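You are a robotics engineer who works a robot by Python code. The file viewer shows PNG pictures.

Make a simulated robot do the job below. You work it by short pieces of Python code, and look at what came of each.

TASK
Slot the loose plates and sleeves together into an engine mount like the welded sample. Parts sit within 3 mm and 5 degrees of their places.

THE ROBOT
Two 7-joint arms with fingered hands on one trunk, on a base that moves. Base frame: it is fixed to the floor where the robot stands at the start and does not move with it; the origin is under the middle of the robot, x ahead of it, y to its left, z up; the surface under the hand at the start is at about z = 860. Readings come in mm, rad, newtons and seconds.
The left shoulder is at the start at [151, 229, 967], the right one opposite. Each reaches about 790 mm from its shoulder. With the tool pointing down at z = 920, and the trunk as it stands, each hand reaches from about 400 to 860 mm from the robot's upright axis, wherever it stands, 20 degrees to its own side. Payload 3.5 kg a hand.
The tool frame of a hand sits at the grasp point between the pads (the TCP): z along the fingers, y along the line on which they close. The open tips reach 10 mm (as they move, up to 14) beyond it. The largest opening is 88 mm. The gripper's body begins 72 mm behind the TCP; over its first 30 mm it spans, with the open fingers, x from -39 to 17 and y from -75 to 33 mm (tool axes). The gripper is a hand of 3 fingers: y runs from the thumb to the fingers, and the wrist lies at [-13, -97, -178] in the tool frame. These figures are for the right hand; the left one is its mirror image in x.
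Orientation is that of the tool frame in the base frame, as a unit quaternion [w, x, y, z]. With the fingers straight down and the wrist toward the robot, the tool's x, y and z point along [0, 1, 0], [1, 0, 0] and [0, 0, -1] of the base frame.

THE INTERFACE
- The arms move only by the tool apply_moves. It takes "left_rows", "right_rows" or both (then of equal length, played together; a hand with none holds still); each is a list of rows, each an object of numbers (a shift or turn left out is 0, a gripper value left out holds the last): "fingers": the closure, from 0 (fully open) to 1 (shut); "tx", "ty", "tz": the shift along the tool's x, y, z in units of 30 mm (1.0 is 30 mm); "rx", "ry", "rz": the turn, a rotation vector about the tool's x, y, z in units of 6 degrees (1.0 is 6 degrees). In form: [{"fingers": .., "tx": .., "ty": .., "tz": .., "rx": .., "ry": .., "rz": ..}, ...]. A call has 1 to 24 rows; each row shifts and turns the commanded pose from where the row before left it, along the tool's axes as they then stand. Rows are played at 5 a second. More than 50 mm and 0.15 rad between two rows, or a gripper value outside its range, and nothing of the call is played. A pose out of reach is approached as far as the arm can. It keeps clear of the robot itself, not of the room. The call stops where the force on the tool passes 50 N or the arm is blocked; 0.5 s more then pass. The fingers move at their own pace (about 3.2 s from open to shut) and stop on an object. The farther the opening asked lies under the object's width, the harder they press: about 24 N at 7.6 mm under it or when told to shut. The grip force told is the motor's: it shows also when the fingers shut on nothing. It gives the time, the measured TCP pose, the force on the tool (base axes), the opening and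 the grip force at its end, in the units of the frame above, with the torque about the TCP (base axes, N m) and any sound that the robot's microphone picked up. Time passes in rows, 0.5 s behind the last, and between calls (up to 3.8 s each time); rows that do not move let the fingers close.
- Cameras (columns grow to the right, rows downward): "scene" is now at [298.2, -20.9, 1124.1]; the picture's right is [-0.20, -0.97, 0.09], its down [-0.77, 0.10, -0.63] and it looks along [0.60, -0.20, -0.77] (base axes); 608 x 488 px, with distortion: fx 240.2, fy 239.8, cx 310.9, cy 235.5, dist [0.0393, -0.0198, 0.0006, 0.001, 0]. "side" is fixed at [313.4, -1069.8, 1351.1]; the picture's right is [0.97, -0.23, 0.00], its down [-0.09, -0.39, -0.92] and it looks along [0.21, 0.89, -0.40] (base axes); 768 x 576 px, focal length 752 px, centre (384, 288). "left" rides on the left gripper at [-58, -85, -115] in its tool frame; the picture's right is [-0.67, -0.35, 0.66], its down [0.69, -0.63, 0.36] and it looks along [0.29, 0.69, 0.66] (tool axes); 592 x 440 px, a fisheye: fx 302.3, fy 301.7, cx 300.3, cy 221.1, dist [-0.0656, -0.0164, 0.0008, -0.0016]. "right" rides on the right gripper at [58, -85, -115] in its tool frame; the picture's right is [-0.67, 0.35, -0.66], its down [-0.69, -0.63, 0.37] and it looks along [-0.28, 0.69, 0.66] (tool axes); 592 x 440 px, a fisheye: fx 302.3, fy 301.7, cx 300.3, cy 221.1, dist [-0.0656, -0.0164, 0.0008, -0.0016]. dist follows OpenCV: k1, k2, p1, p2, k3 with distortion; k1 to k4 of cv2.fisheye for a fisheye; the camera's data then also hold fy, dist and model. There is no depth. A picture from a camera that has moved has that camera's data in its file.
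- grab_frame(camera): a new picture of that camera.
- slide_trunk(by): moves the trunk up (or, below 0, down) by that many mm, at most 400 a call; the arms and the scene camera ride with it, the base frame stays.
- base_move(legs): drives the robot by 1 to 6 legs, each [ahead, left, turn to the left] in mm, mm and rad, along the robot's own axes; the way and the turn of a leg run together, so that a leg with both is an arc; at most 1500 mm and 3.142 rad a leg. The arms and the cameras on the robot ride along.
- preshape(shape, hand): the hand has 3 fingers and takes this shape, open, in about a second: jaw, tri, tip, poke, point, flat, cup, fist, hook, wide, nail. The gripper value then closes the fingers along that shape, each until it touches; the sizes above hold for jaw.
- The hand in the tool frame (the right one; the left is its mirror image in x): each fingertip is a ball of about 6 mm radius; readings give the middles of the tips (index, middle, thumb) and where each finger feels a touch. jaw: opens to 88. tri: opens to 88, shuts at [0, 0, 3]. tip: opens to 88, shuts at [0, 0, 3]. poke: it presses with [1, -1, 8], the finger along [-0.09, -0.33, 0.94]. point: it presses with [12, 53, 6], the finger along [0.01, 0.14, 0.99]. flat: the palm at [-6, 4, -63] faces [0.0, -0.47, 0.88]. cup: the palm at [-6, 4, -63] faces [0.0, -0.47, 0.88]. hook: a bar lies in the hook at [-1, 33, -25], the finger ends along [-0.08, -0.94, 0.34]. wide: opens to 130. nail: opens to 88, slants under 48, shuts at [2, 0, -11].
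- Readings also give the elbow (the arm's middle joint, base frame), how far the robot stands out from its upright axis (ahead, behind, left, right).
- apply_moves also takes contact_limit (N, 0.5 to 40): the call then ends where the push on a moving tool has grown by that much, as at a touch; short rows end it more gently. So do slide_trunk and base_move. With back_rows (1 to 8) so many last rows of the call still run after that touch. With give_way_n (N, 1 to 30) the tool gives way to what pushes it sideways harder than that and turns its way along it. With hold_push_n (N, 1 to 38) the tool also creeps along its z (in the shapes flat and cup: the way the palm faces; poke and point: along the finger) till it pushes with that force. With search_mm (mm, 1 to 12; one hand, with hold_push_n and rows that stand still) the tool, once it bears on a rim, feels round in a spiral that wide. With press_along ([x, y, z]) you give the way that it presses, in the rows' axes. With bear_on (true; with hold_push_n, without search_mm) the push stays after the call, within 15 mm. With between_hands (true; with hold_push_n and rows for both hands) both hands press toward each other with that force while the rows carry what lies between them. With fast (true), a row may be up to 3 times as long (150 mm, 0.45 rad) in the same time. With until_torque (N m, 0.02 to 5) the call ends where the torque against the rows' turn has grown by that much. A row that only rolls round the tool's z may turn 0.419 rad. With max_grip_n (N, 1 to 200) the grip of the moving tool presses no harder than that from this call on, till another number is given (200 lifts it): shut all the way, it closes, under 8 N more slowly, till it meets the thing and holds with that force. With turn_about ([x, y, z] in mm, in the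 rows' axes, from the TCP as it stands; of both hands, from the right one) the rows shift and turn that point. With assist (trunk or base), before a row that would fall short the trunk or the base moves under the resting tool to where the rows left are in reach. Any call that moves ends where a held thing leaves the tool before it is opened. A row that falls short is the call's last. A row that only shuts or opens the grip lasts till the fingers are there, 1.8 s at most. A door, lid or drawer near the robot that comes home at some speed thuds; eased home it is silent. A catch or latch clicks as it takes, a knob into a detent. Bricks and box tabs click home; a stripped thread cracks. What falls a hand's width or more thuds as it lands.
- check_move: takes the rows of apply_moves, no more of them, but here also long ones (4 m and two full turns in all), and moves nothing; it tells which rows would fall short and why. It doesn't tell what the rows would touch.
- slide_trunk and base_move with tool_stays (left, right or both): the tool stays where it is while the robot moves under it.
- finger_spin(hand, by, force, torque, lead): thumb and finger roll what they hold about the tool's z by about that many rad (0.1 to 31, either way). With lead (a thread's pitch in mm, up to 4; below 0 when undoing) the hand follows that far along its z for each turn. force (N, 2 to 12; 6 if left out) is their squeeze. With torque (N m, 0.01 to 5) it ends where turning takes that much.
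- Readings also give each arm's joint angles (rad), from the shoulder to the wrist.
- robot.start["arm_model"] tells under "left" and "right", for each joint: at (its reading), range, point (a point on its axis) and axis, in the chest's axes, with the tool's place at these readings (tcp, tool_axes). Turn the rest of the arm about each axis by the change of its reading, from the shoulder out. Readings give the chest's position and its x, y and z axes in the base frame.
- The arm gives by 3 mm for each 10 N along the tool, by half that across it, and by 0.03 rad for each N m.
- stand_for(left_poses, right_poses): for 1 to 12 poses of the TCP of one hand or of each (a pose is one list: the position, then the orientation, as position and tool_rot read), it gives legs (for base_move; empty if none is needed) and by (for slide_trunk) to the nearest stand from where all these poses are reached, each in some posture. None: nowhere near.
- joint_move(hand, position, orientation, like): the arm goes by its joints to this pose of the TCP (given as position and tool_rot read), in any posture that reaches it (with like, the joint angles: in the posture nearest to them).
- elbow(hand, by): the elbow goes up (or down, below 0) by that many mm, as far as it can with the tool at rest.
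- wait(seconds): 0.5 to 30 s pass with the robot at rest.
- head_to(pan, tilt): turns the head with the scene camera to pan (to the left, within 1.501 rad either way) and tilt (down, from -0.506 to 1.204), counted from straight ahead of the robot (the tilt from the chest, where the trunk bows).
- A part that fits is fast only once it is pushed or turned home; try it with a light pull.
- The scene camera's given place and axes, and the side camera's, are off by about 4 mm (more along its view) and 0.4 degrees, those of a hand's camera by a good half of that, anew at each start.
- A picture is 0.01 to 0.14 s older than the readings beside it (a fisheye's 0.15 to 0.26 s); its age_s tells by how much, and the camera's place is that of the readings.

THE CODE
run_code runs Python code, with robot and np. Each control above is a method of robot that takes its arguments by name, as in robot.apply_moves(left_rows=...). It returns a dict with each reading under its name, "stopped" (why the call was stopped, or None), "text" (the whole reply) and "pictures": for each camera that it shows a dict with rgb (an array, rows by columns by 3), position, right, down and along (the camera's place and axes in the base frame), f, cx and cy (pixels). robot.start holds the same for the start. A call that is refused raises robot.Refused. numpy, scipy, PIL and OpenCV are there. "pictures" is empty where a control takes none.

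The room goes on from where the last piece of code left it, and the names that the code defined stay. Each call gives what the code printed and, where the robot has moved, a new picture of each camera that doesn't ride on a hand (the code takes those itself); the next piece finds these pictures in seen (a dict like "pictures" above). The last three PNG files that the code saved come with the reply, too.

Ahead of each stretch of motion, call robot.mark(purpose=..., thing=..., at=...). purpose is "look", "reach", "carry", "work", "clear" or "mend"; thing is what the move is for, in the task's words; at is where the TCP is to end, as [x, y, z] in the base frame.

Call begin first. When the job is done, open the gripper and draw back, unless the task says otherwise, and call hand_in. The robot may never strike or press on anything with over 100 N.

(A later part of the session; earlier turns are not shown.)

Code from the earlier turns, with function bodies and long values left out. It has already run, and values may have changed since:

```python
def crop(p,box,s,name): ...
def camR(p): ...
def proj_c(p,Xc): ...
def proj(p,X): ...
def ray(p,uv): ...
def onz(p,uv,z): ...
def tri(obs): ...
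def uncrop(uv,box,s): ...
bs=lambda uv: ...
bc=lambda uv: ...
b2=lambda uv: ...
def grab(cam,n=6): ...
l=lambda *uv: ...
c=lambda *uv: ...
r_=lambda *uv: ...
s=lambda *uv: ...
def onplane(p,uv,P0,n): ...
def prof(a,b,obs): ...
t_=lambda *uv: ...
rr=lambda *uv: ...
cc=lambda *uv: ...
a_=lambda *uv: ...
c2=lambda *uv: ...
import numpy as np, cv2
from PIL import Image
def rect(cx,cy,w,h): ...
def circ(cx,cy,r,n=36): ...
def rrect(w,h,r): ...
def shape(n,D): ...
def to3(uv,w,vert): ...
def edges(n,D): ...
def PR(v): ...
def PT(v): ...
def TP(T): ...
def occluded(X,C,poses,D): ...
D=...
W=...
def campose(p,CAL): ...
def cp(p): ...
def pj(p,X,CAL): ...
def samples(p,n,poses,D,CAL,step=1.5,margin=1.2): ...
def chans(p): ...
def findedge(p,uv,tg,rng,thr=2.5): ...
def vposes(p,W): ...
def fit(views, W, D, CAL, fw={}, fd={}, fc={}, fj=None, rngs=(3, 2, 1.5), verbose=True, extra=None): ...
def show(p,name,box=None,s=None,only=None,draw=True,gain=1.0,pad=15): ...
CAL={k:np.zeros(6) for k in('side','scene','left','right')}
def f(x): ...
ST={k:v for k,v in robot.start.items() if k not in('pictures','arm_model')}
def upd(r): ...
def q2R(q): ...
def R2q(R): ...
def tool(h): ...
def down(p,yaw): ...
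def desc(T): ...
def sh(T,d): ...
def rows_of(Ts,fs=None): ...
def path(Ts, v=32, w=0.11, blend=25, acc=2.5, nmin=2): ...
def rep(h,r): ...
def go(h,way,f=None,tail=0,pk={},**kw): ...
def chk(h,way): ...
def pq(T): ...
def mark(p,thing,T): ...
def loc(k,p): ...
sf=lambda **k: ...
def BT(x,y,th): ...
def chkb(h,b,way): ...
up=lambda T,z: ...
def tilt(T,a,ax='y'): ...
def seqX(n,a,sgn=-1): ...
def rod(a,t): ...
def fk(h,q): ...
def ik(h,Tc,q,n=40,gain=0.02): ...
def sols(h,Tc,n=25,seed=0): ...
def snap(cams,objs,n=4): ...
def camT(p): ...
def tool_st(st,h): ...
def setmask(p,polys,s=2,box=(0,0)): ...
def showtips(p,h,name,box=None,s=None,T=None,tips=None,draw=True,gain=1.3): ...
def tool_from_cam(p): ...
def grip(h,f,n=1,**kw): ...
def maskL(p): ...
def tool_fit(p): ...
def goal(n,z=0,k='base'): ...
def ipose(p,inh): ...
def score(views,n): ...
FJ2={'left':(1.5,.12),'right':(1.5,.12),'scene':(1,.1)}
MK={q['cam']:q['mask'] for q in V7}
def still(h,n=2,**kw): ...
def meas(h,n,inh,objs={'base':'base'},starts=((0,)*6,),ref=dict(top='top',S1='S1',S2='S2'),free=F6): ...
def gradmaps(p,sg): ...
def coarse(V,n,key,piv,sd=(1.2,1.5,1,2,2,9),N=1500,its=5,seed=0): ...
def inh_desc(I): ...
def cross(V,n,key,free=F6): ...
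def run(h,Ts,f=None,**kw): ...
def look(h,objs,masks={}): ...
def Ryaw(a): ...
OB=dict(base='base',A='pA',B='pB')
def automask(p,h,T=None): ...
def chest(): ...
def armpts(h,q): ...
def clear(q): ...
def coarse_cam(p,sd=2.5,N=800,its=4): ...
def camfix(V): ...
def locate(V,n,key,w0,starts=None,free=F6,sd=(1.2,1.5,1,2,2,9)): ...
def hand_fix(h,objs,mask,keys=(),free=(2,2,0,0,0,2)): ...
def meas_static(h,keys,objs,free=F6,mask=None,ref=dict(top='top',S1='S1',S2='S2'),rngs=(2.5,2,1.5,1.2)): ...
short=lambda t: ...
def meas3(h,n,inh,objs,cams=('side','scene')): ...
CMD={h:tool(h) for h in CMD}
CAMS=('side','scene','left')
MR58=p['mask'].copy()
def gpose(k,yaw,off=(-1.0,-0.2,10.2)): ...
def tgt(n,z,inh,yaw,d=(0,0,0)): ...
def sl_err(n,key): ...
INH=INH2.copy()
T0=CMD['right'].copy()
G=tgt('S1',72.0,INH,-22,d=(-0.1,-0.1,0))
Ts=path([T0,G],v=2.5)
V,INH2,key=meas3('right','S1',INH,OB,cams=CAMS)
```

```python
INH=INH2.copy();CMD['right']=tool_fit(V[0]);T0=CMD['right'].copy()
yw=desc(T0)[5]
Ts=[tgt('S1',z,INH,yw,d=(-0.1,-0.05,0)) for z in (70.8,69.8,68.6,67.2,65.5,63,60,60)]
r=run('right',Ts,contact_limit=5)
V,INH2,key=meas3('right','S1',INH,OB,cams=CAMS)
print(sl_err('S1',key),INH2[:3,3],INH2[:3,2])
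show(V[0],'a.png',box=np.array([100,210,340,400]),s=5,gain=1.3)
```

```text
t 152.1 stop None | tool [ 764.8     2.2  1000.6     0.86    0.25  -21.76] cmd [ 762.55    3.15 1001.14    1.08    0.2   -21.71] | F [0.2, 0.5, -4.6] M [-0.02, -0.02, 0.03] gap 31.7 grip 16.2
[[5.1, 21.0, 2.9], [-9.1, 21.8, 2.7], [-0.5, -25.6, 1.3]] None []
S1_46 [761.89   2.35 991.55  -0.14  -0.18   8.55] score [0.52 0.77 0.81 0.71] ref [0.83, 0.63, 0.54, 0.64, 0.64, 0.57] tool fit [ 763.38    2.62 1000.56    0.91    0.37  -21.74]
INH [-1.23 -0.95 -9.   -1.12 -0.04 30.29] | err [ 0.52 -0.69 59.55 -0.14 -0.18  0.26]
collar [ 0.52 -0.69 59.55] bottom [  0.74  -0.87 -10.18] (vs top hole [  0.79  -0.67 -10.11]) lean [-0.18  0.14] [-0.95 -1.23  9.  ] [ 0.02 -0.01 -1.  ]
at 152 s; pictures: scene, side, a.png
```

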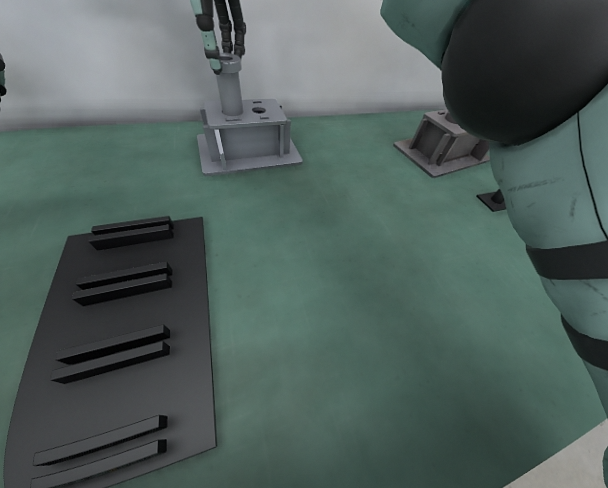

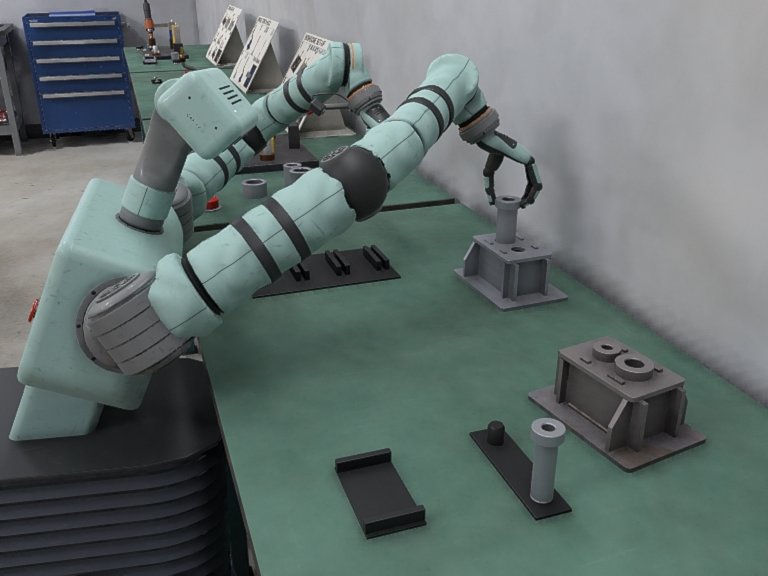

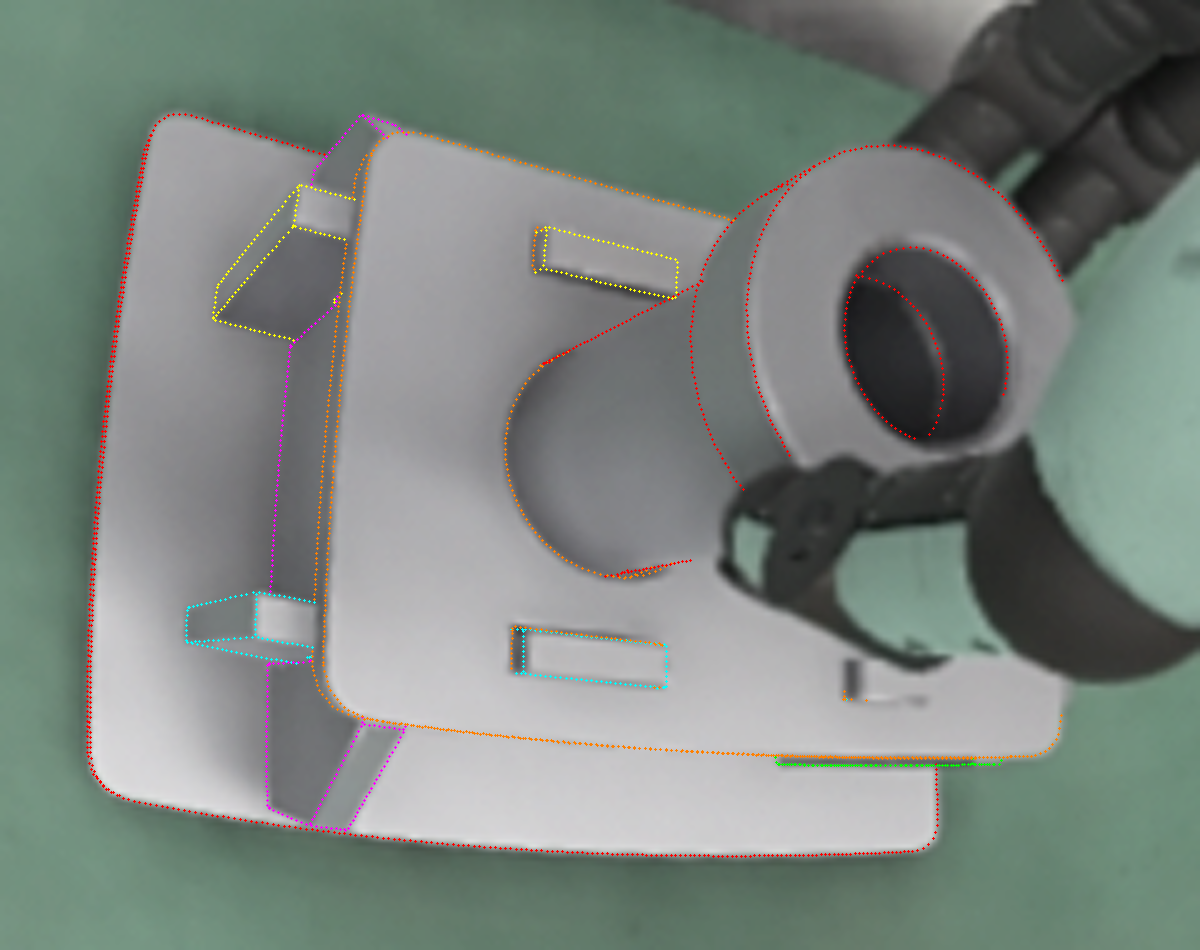

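```python
INH=INH2.copy();CMD['right']=tool_fit(V[0]);T0=CMD['right'].copy()
yw=desc(T0)[5]
zs=np.array([56,51.5,47,42.5,38,33.5,29,24.5,20,15.5,11.5,8.5])
ys=np.interp(-zs,[-59.5,-22],[yw,-36.5])
ds=np.interp(-zs,[-59.5,-40],[1,0.4])
Ts=[tgt('S1',z,INH,y,d=(0.6*k,-0.6*k,0)) for z,y,k in zip(zs,ys,ds)]
chk('right',Ts)
chk('right',[sh(t,[6,6,0]) for t in Ts])
print(ST['right_joint angles'])
```

```text
every row is in reach
right fingertips at the last pose, as now bent (base frame): [[786.0, -5.0, 946.0], [778.0, -17.0, 946.0], [745.0, 19.0, 947.0]]
every row is in reach
right fingertips at the last pose, as now bent (base frame): [[792.0, 1.0, 946.0], [784.0, -11.0, 946.0], [751.0, 25.0, 948.0]]
[2.48, 0.442, -1.466, 0.763, -2.382, 1.944, -2.58]
at 152 s; pictures: scene, side
```

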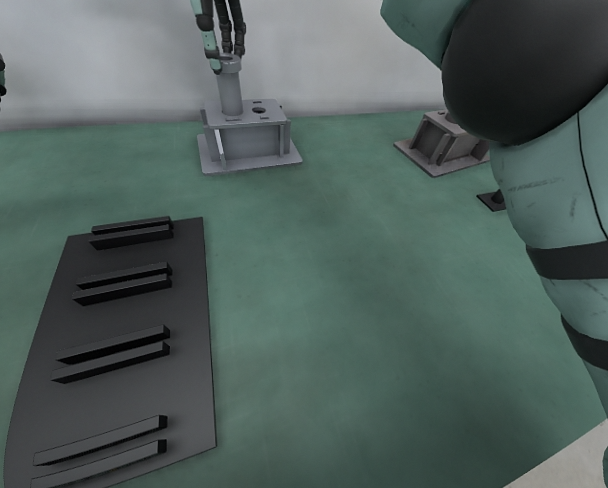

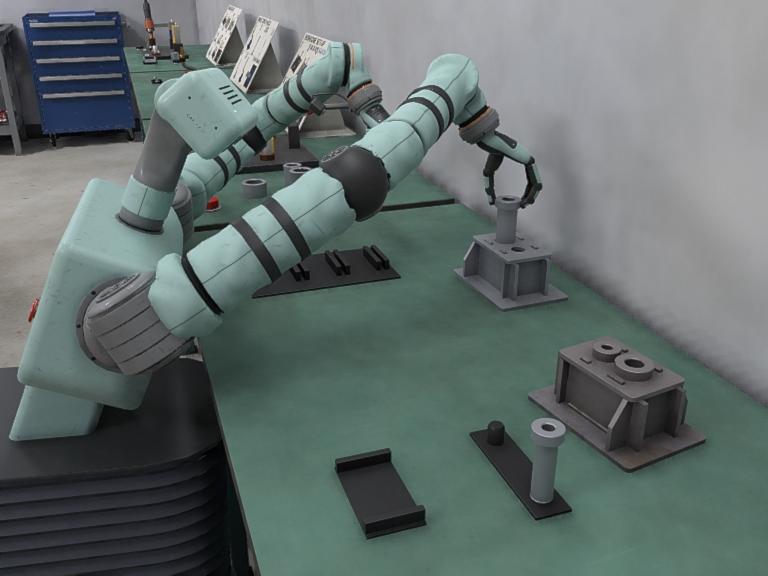

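```python
r=run('right',Ts+[Ts[-1]],contact_limit=5)
V,INH2,key=meas3('right','S1',INH,OB,cams=CAMS)
print(sl_err('S1',key),INH2[:3,3],INH2[:3,2])
show(V[0],'a.png',box=np.array([100,190,340,400]),s=5,gain=1.3)
show(V[3],'b.png',only=['S1','top','base'],gain=1.3)
```

```text
t 154.9 stop None | tool [764.6    2.6  948.6    1.08   0.36 -36.51] cmd [763.05   2.58 949.5    0.95   0.59 -36.5 ] | F [-0.3, -0.2, -3.9] M [0.0, -0.01, -0.03] gap 31.0 grip 15.6
[[5.6, 19.9, 3.5], [-9.1, 21.8, 2.7], [-1.1, -27.4, 4.1]] None []
S1_47 [762.38   2.64 939.25  -0.81  -1.25  -6.23] score [0.51 0.74 0.71 0.33] ref [0.66, 0.37, 0.57, 0.6, 0.0, 0.6] tool fit [763.99   3.2  949.42   1.24   0.48 -36.51]
INH [ -0.87  -1.63 -10.14  -2.13  -1.04  30.31] | err [  1.04  -0.47   7.25  -0.81  -1.25 -14.52]
collar [ 1.04 -0.47  7.25] bottom [  2.26  -1.81 -62.45] (vs top hole [  2.19  -1.51 -62.39]) lean [-1.   1.1] [-1.63 -0.87 10.14] [ 0.02 -0.03 -1.  ]
at 155 s; pictures: scene, side, a.png, b.png
```

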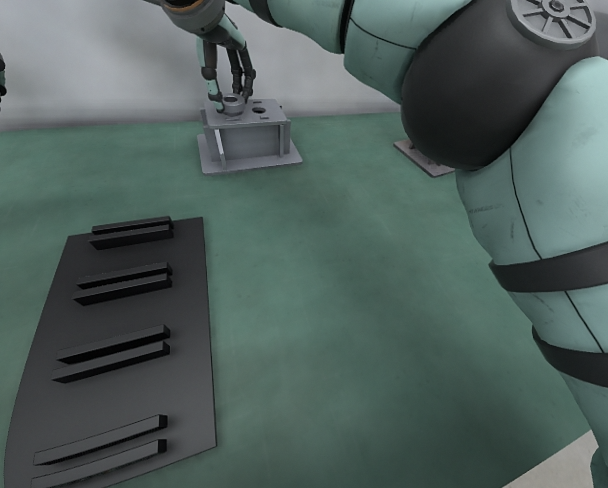

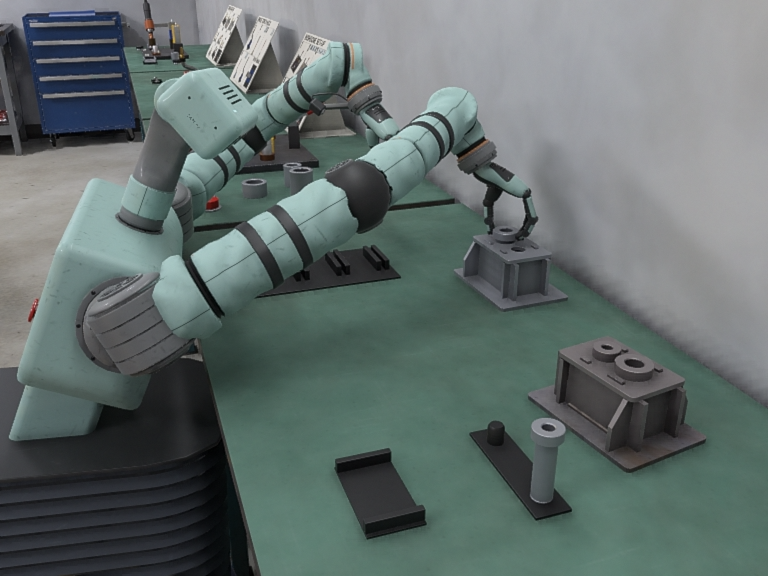

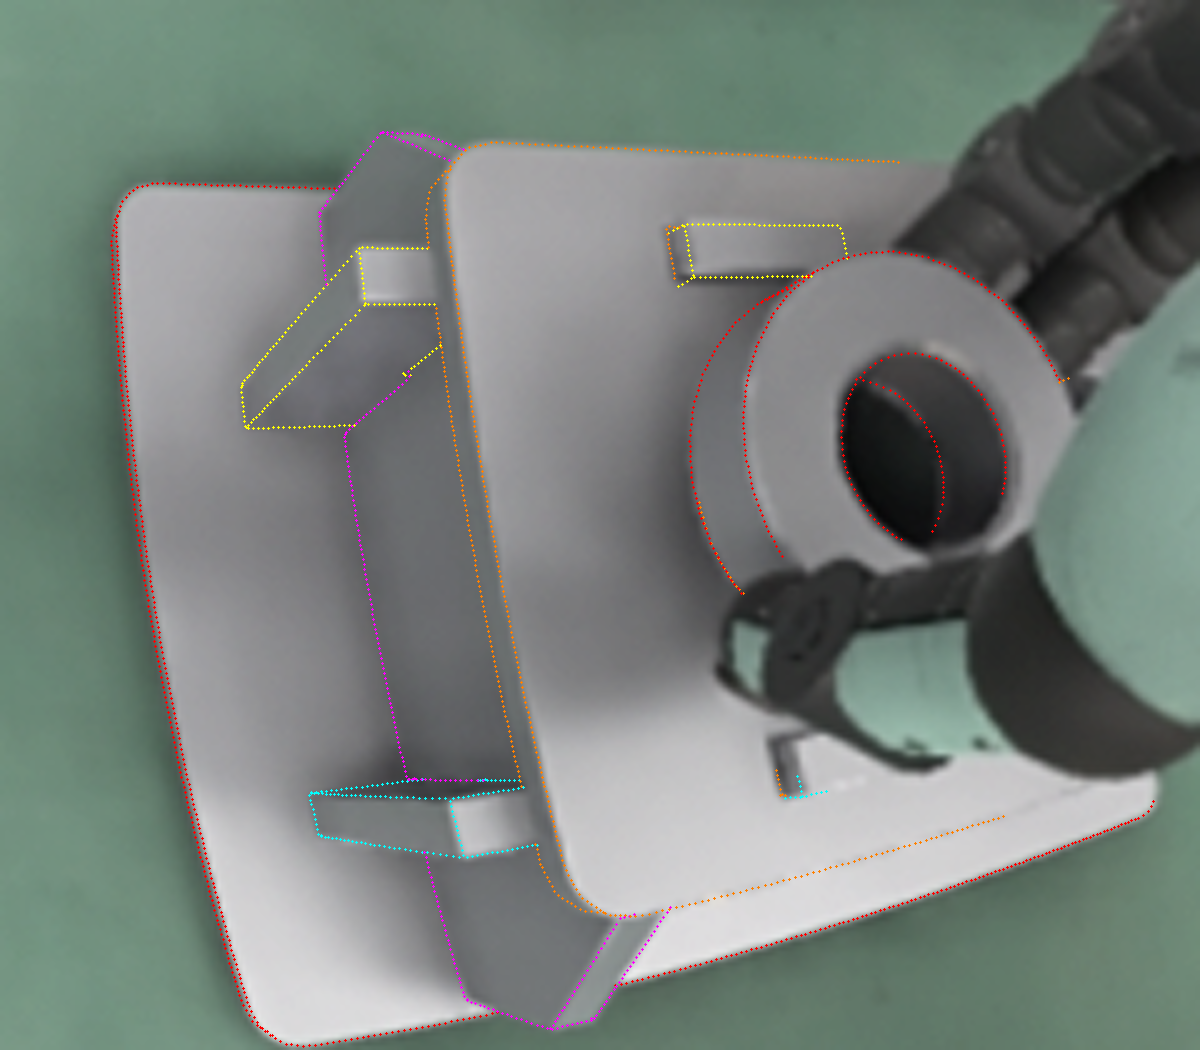

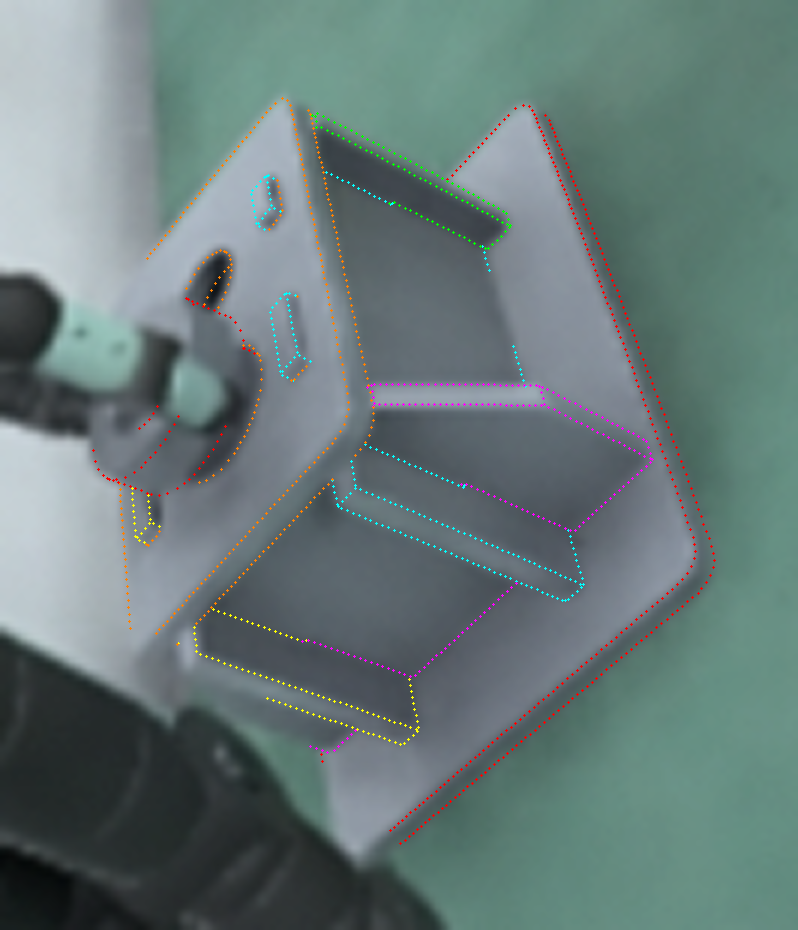

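```python
Wk={k:W[k].copy() for k in ('base','pT','pA','pB','pG','pE')}
fit(V,W,D,CAL,{'base':[2,2,0,0,0,2],'pT':[2,2,0.5,0.3,0.3,2],'pA':[1,1,0,0,2,1],'pB':[1,1,0,0,2,1],'pG':[1,1,0,1,1,1],'pE':[1,1,0,1,1,1],key:[5,5,5,3,3,0]},{},{},fj=FJ2,rngs=(2,1.5,1.2),verbose=False)
for k in Wk:print(k,np.round(W[k]-Wk[k],2))
print([np.round(q.get('dj',0),2) for q in V])
Tf=tool_fit(V[0]);print(desc(Tf));print(sl_err('S1',key))
W['tmp']=TP(Tf@INH);print('by old INH',sl_err('S1','tmp'))
print('top err',TP(np.linalg.inv(goal('top'))@PT(W['pT'])))
```

```text
base [-0.19 -0.03  0.    0.    0.   -0.06]
pT [-0.29 -0.02  0.22  0.15  0.03  0.  ]
pA [-0.3   0.09  0.    0.    0.61  0.28]
pB [-0.08  0.06  0.    0.   -0.02  0.11]
pG [-0.16 -0.27  0.   -0.26 -0.39 -0.11]
pE [-0.08  0.21  0.   -0.55 -0.16  0.6 ]
[array([ 1.36,  0.27,  0.5 , -0.05,  0.01, -0.06]), np.int64(0), array([ 0.08,  0.02, -0.18, -0.01, -0.01, -0.01]), array([-0.82, -2.  , -1.19, -0.04, -0.02, -0.07])]
[763.87   3.09 949.46   1.24   0.53 -36.57]
collar [ 1.1  -0.57  7.28] bottom [  2.33  -1.9  -62.42] (vs top hole [  2.4   -1.77 -62.62]) lean [-1.01  1.1 ]
by old INH collar [1.3  0.14 8.45] bottom [  1.61   0.33 -61.28] (vs top hole [  1.67   0.47 -61.48]) lean [-0.25 -0.16]
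top err [ 0.22 -0.35  0.19  0.04 -0.11 -0.19]
at 155 s; pictures: none, as the robot has not moved
```

```python
for k in Wk:W[k]=Wk[k].copy()
CMD['right']=Tf.copy();yw=desc(Tf)[5]
Ts=[tgt('S1',z,INH,yw,d=(k,0.15,0)) for z,k in zip((7.2,5.8,4.5,3.3,2.1,1.1,0.2,-0.6,-1.3),(0.7,0.5,0.5,0.5,0.5,0.5,0.5,0.5,0.5))]
r=run('right',Ts,contact_limit=5)
V,INH2,key=meas3('right','S1',INH,OB,cams=CAMS)
print(sl_err('S1',key),INH2[:3,3],INH2[:3,2])
W['tmp']=TP(tool_fit(V[0])@INH);print('by old INH',sl_err('S1','tmp'))
show(V[0],'a.png',box=np.array([100,190,340,400]),s=5,gain=1.3)
show(V[1],'b.png',only=['S1','top'],gain=1.3,draw=False)
show(V[2],'c.png',only=['S1','top'],gain=1.3,draw=False)
```

```text
t 157.3 stop stopped in row 9 (right hand): the force on the tool changed by as much as was asked; the commanded pose now lies on the row's line, as far along as the tool got | tool [764.7    1.1  942.     1.18   0.3  -36.41] cmd [764.7    1.1  942.     1.18   0.3  -36.41] | F [0.3, -0.4, -0.7] M [-0.06, -0.05, -0.01] gap 30.9 grip 16.4
[[5.6, 19.9, 3.5], [-9.1, 21.8, 2.7], [0.5, -25.2, 3.1]] None []
S1_48 [761.69   3.21 932.88  -0.32  -1.24  -6.15] score [0.56 0.78 0.85 0.6 ] ref [0.65, 0.44, 0.47, 0.54, 0.0, 0.59] tool fit [763.11   3.27 942.74   1.1    0.25 -36.43]
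INH [-1.06 -1.08 -9.85 -1.4  -0.91 30.3 ] | err [  0.45   0.18   0.88  -0.32  -1.24 -14.44]
collar [0.45 0.18 0.88] bottom [  1.82  -0.57 -68.83] (vs top hole [  1.71  -0.26 -68.76]) lean [-1.12  0.62] [-1.08 -1.06  9.85] [ 0.01 -0.03 -1.  ]
by old INH collar [0.41 0.38 1.73] bottom [  0.84   0.23 -68.  ] (vs top hole [  0.74   0.53 -67.93]) lean [-0.35  0.13]
at 157 s; pictures: scene, side, a.png, b.png, c.png
```

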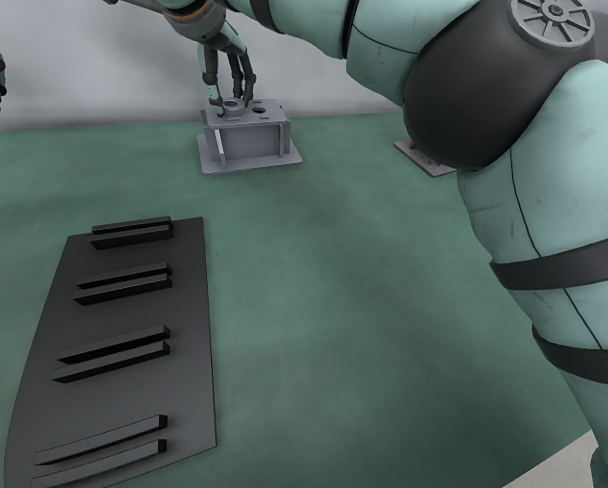

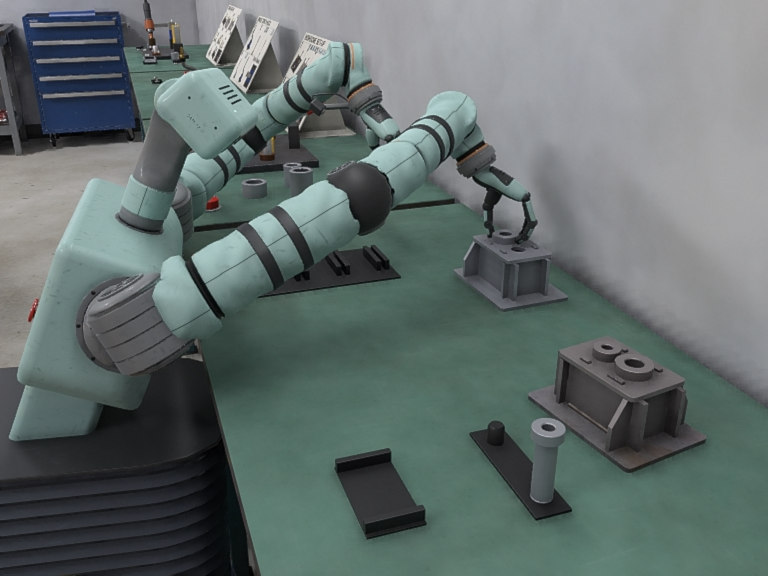

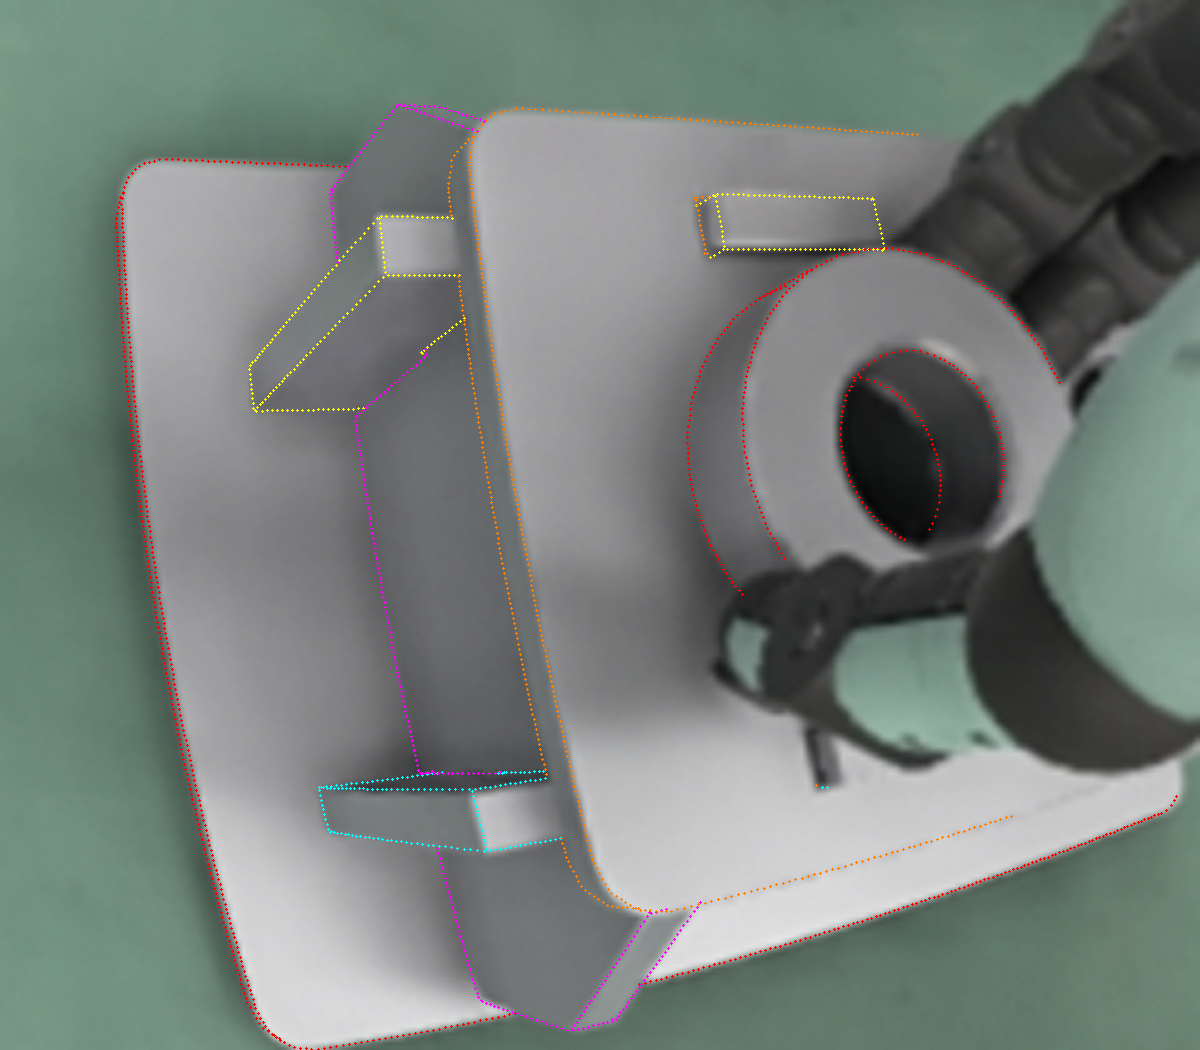

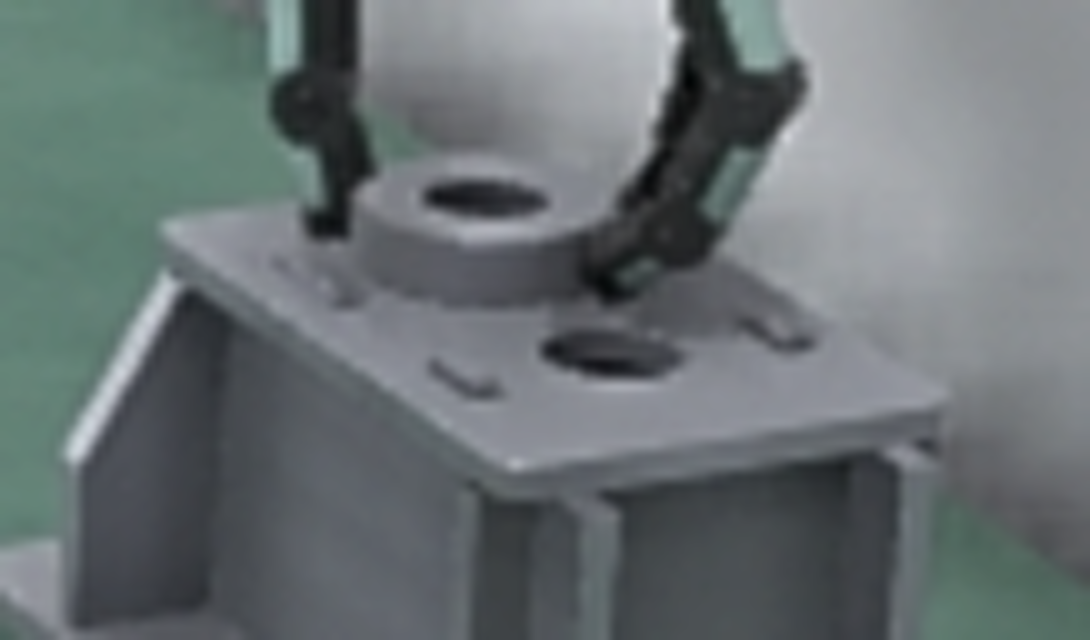

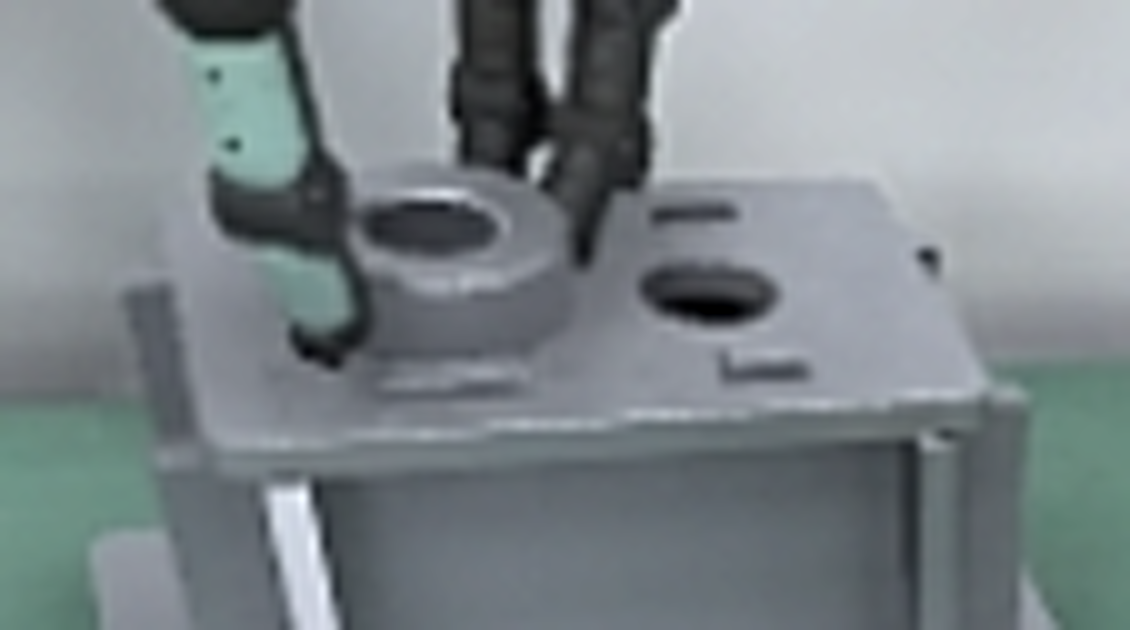

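```python
print(r.get('right_touch'))
CMD['right']=tool_fit(V[0]);T0=CMD['right'].copy()
mark('clear','large sleeve',up(T0,45))
r=run('right',[T0,up(T0,0.5),up(T0,0.5)],f=[0.42]*3)
OB['S1']='pS1';W['pS1']=TP(goal('S1'));MK['right']=MR58
V=look('right',OB,MK) if False else snap(['right']+list(CAMS),OB)
print(r['right_finger_gap'],r.get('right_touch'))
Image.fromarray(V[0]['rgb'].astype(np.uint8)).crop((100,170,360,400)).resize((1040,920),Image.BICUBIC).save('a.png')
```

```text
[[4.3, 18.5, 3.8], [-8.8, 18.5, 5.8], [0.7, -23.3, 3.2]]
t 159.4 stop None | tool [765.     2.5  942.1    1.18   0.3  -36.41] cmd [763.11   3.27 943.24   1.1    0.25 -36.43] | F [-0.4, 0.6, 0.7] M [-0.05, -0.03, 0.0] gap 53.4 grip 0.0
[[4.6, 32.1, 2.4], [-10.7, 33.0, 3.6], [-1.2, -31.5, 2.6]] None []
53.4 [None, [-11.9, 32.3, 9.7], None]
at 159 s; pictures: scene, side, a.png
```

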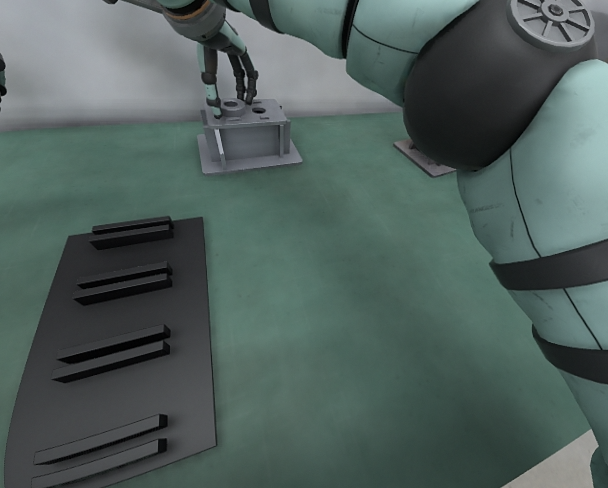

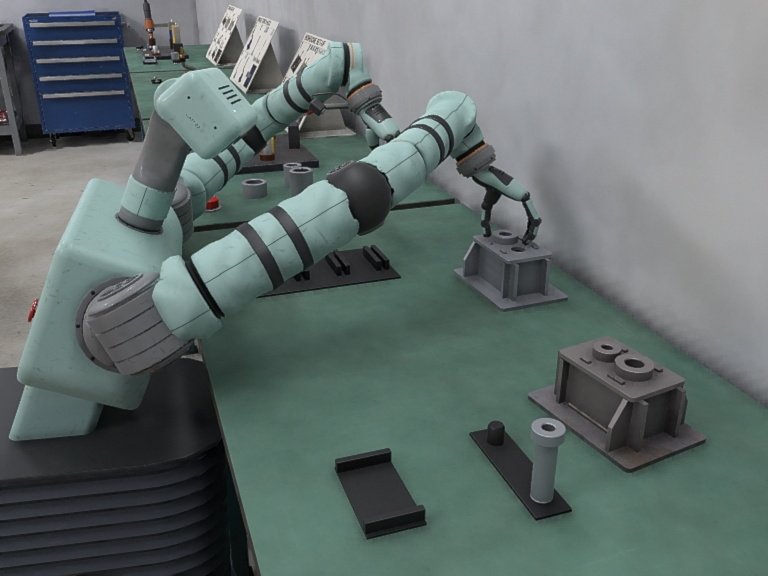

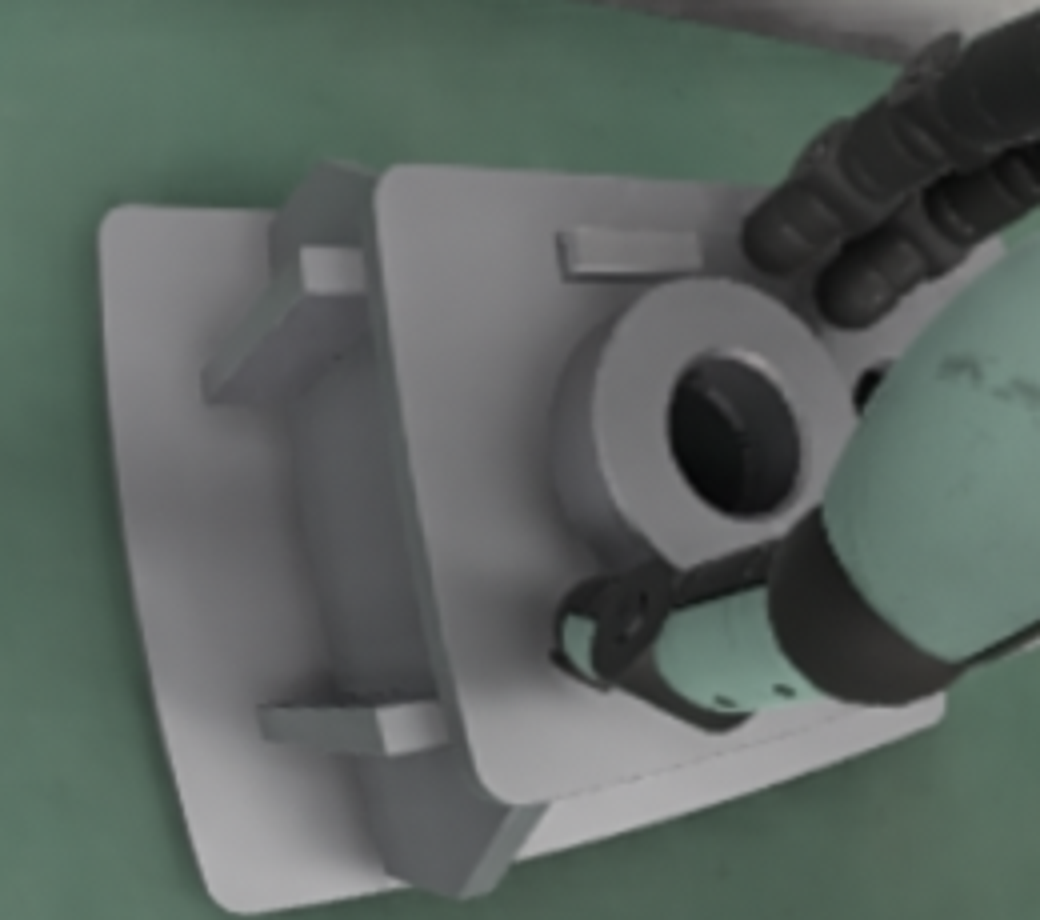

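```python
V=meas_static('right',('pS1',),OB,free=[3,3,3,1,1,0],ref={})
print(sl_err('S1','pS1'))
show(V[0],'a.png',box=np.array([100,190,340,400]),s=5,gain=1.3)
CMD['right']=tool_fit(V[0]);T0=CMD['right'].copy()
for yw in (-38,-45,-55):
    pre=down([W['S2'][0]-0.5,W['S2'][1]+0.5,970],yw)
    print(yw);chk('right',[up(T0,45),up(pre,25),pre,up(pre,-28),up(pre,60)])
g=goal('S2')[:3,3]
pre=down([W['S2'][0]-0.5,W['S2'][1]+0.5,970],-45)
for yw in (-15,-25,-33):
    pl=down([g[0],g[1],g[2]+10],yw)
    print('place',yw);chk('right',[up(T0,45),up(pre,25),pre,up(pre,60),up(pl,92),pl])
```

```text
S1 [761.22   3.39 932.8   -0.06  -0.64   8.29] [0.54 0.79 0.84 0.63] ('err', array([ 0.01,  0.43,  0.8 , -0.06, -0.64,  0.  ]))
tool fit [762.34   3.31 943.04   1.14   0.4  -36.49]
collar [0.01 0.43 0.8 ] bottom [  0.78   0.36 -68.92] (vs top hole [  0.67   0.66 -68.85]) lean [-0.64  0.06]
-38
right hand would fall short: row 5 (row 5: joint 1, 7 at its end (1 is at the shoulder); short by 9.0 mm and 0.0 rad; another posture of the arm reaches the last pose; with assist the robot looks for a place from which the rows are in reach)
right fingertips at the last pose, as now bent (base frame): [[628.0, -540.0, 1027.0], [620.0, -552.0, 1027.0], [575.0, -504.0, 1027.0]]
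-45
every row is in reach
right fingertips at the last pose, as now bent (base frame): [[626.0, -543.0, 1027.0], [616.0, -554.0, 1027.0], [577.0, -501.0, 1027.0]]
-55
every row is in reach
right fingertips at the last pose, as now bent (base frame): [[622.0, -547.0, 1027.0], [611.0, -557.0, 1027.0], [582.0, -498.0, 1027.0]]
place -15
every row is in reach
right fingertips at the last pose, as now bent (base frame): [[803.0, -42.0, 939.0], [800.0, -57.0, 939.0], [740.0, -31.0, 939.0]]
place -25
every row is in reach
right fingertips at the last pose, as now bent (base frame): [[802.0, -48.0, 939.0], [796.0, -62.0, 939.0], [742.0, -25.0, 939.0]]
place -33
every row is in reach
right fingertips at the last pose, as now bent (base frame): [[800.0, -52.0, 939.0], [793.0, -65.0, 939.0], [744.0, -21.0, 939.0]]
at 159 s; pictures: scene, side, a.png
```

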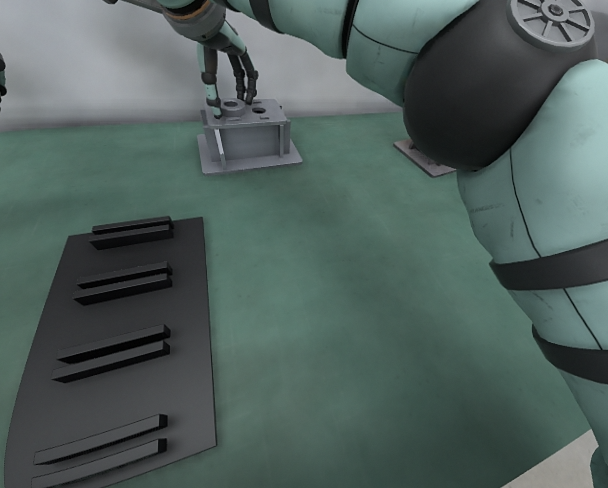

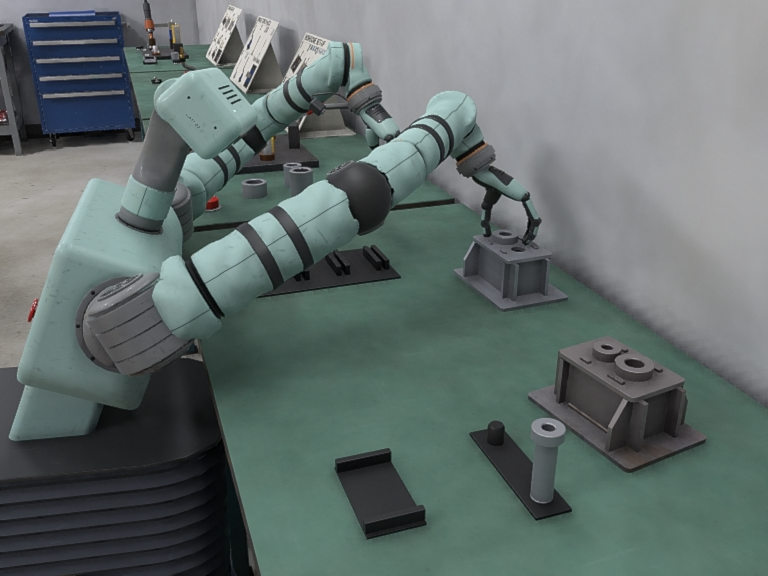

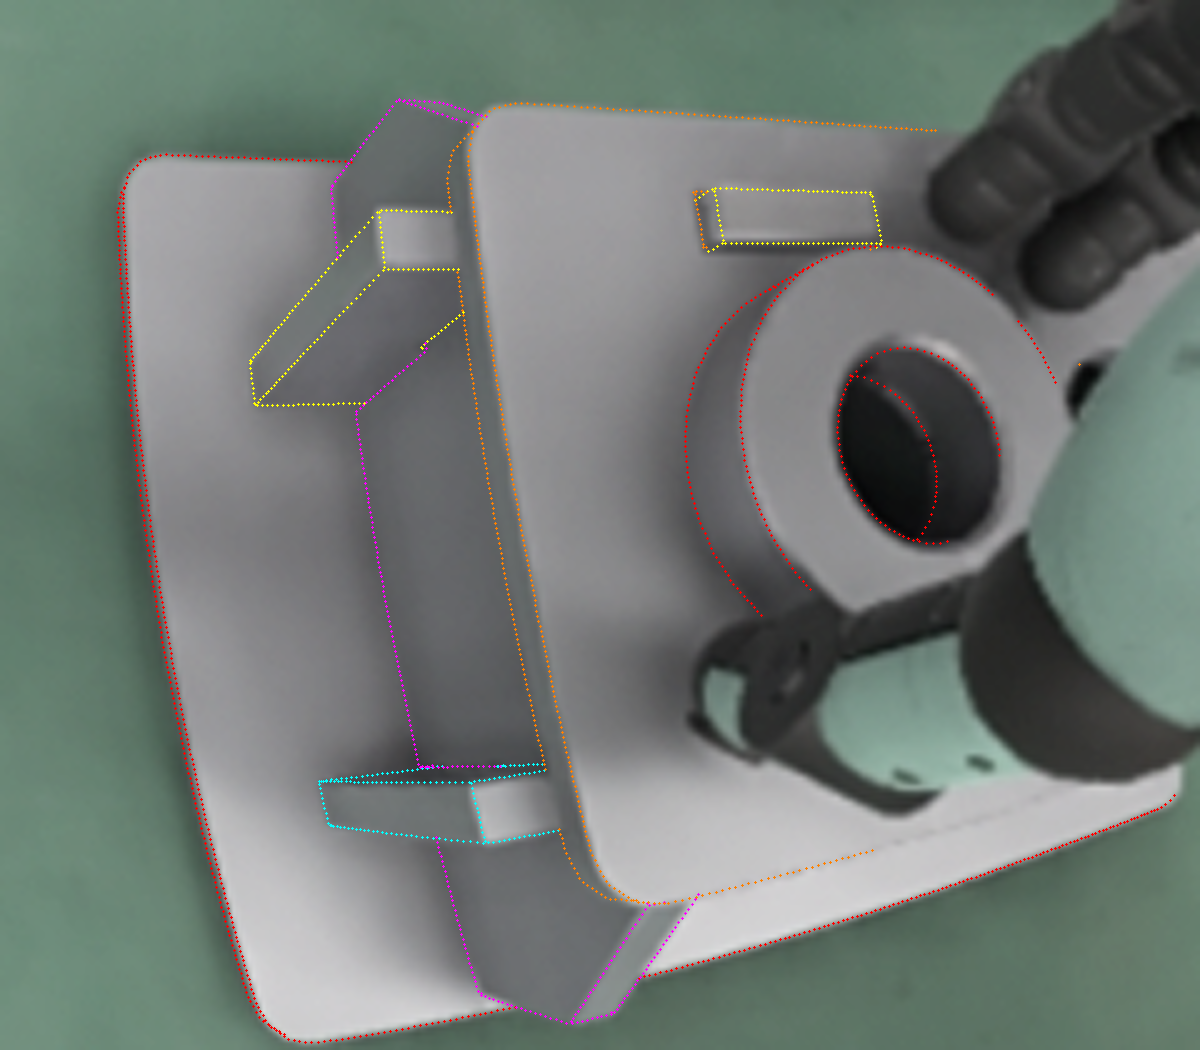

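```python
pre=down([W['S2'][0]+1,W['S2'][1]-1.5,970],-48)
way=[up(T0,58),up(pre,30),pre]
Ts=path([T0]+way,v=38,blend=28);print(len(Ts),[desc(t)[:3] for t in Ts[:5]])
mark('reach','small sleeve',pre)
TT=Ts[1:]+[Ts[-1]]*2
r=run('right',TT,f=[0.42]*3+[0.46]*(len(TT)-3))
```

```text
20 [array([762.34,   3.31, 943.04]), array([762.34,   3.31, 953.41]), array([762.24,   2.98, 978.59]), array([ 754.86,  -20.78, 1000.86]), array([ 743.87,  -56.15, 1000.92])]
t 164.5 stop None | tool [ 601.2  -525.1   968.3    -0.15   -0.07  -48.06] cmd [ 598.07 -525.67  970.      0.      0.    -48.  ] | F [0.2, -0.7, 0.2] M [-0.02, -0.03, 0.03] gap 48.5 grip 0.2
[[4.8, 30.4, 2.9], [-9.9, 28.9, 3.0], [0.5, -29.5, 3.0]] [0.08, -0.1, 0.0] []
at 165 s; pictures: scene, side
```

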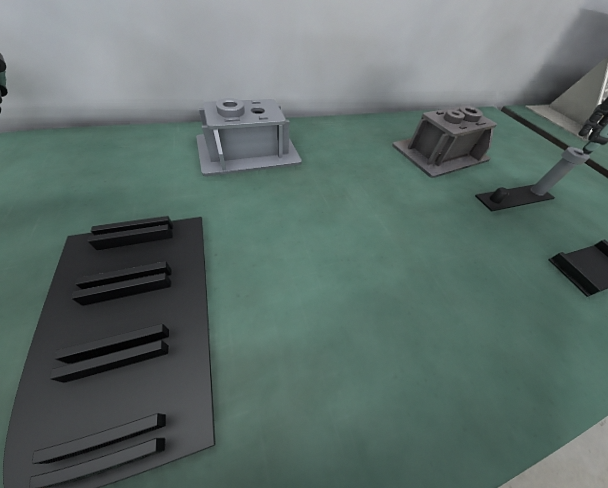

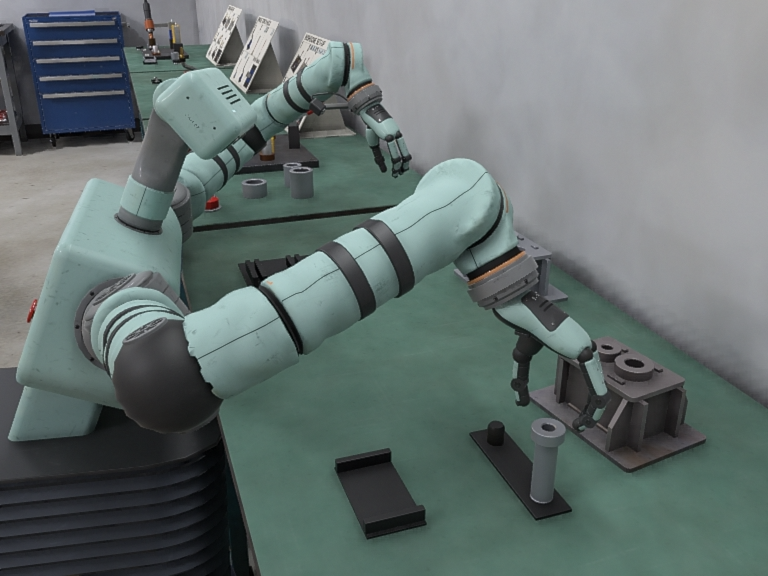

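```python
p,=snap(['right'],dict(S2='S2'))
polyH2=[(555,455),(585,415),(680,345),(770,312),(860,330),(940,365),(1030,450),(1110,385),(1184,360),(1184,880),(880,880),(905,760),(815,612),(690,690),(640,705),(560,718),(468,690),(472,642),(520,610),(575,600),(613,548),(630,520),(595,515),(585,485),(565,478)]
setmask(p,[polyH2]);MR48=p['mask'].copy();MK['right']=MR48
camfix([p])
fit([p],W,D,CAL,{'S2':[4,4,2,0,0,0]},{},{},fj=FJ2,rngs=(3,2,1.5,1.2),verbose=True)
Tf=tool_fit(p);print(desc(Tf),desc(tool_from_cam(p)),W['S2'],score([p],'S2'))
I=np.linalg.inv(Tf)@PT(W['S2']);print(I[:3,3],I[:3,2])
showtips(p,'right','a.png',box=np.array([0,0,592,440]),s=2,T=Tf)
show(p,'b.png',box=np.array([160,220,340,360]),s=6,gain=1.3)
pS2view=p
print([k for k in W if 'amp' in k or k.startswith('s') or k.startswith('m')])
```

```text
| right: S2 205/0.36
S2 [ 598.11 -522.94  935.48    0.      0.      0.  ] +- [1.44 1.46 1.22]
[ 599.88 -522.34  968.55   -0.15    0.06  -47.99] [ 600.07 -521.91  968.34   -0.05    0.14  -47.99] [ 598.11 -522.94  935.48    0.      0.      0.  ] [0.51]
[-1.63 -0.71 33.08] [-0. -0. -1.]
[]
at 165 s; pictures: a.png, b.png
```

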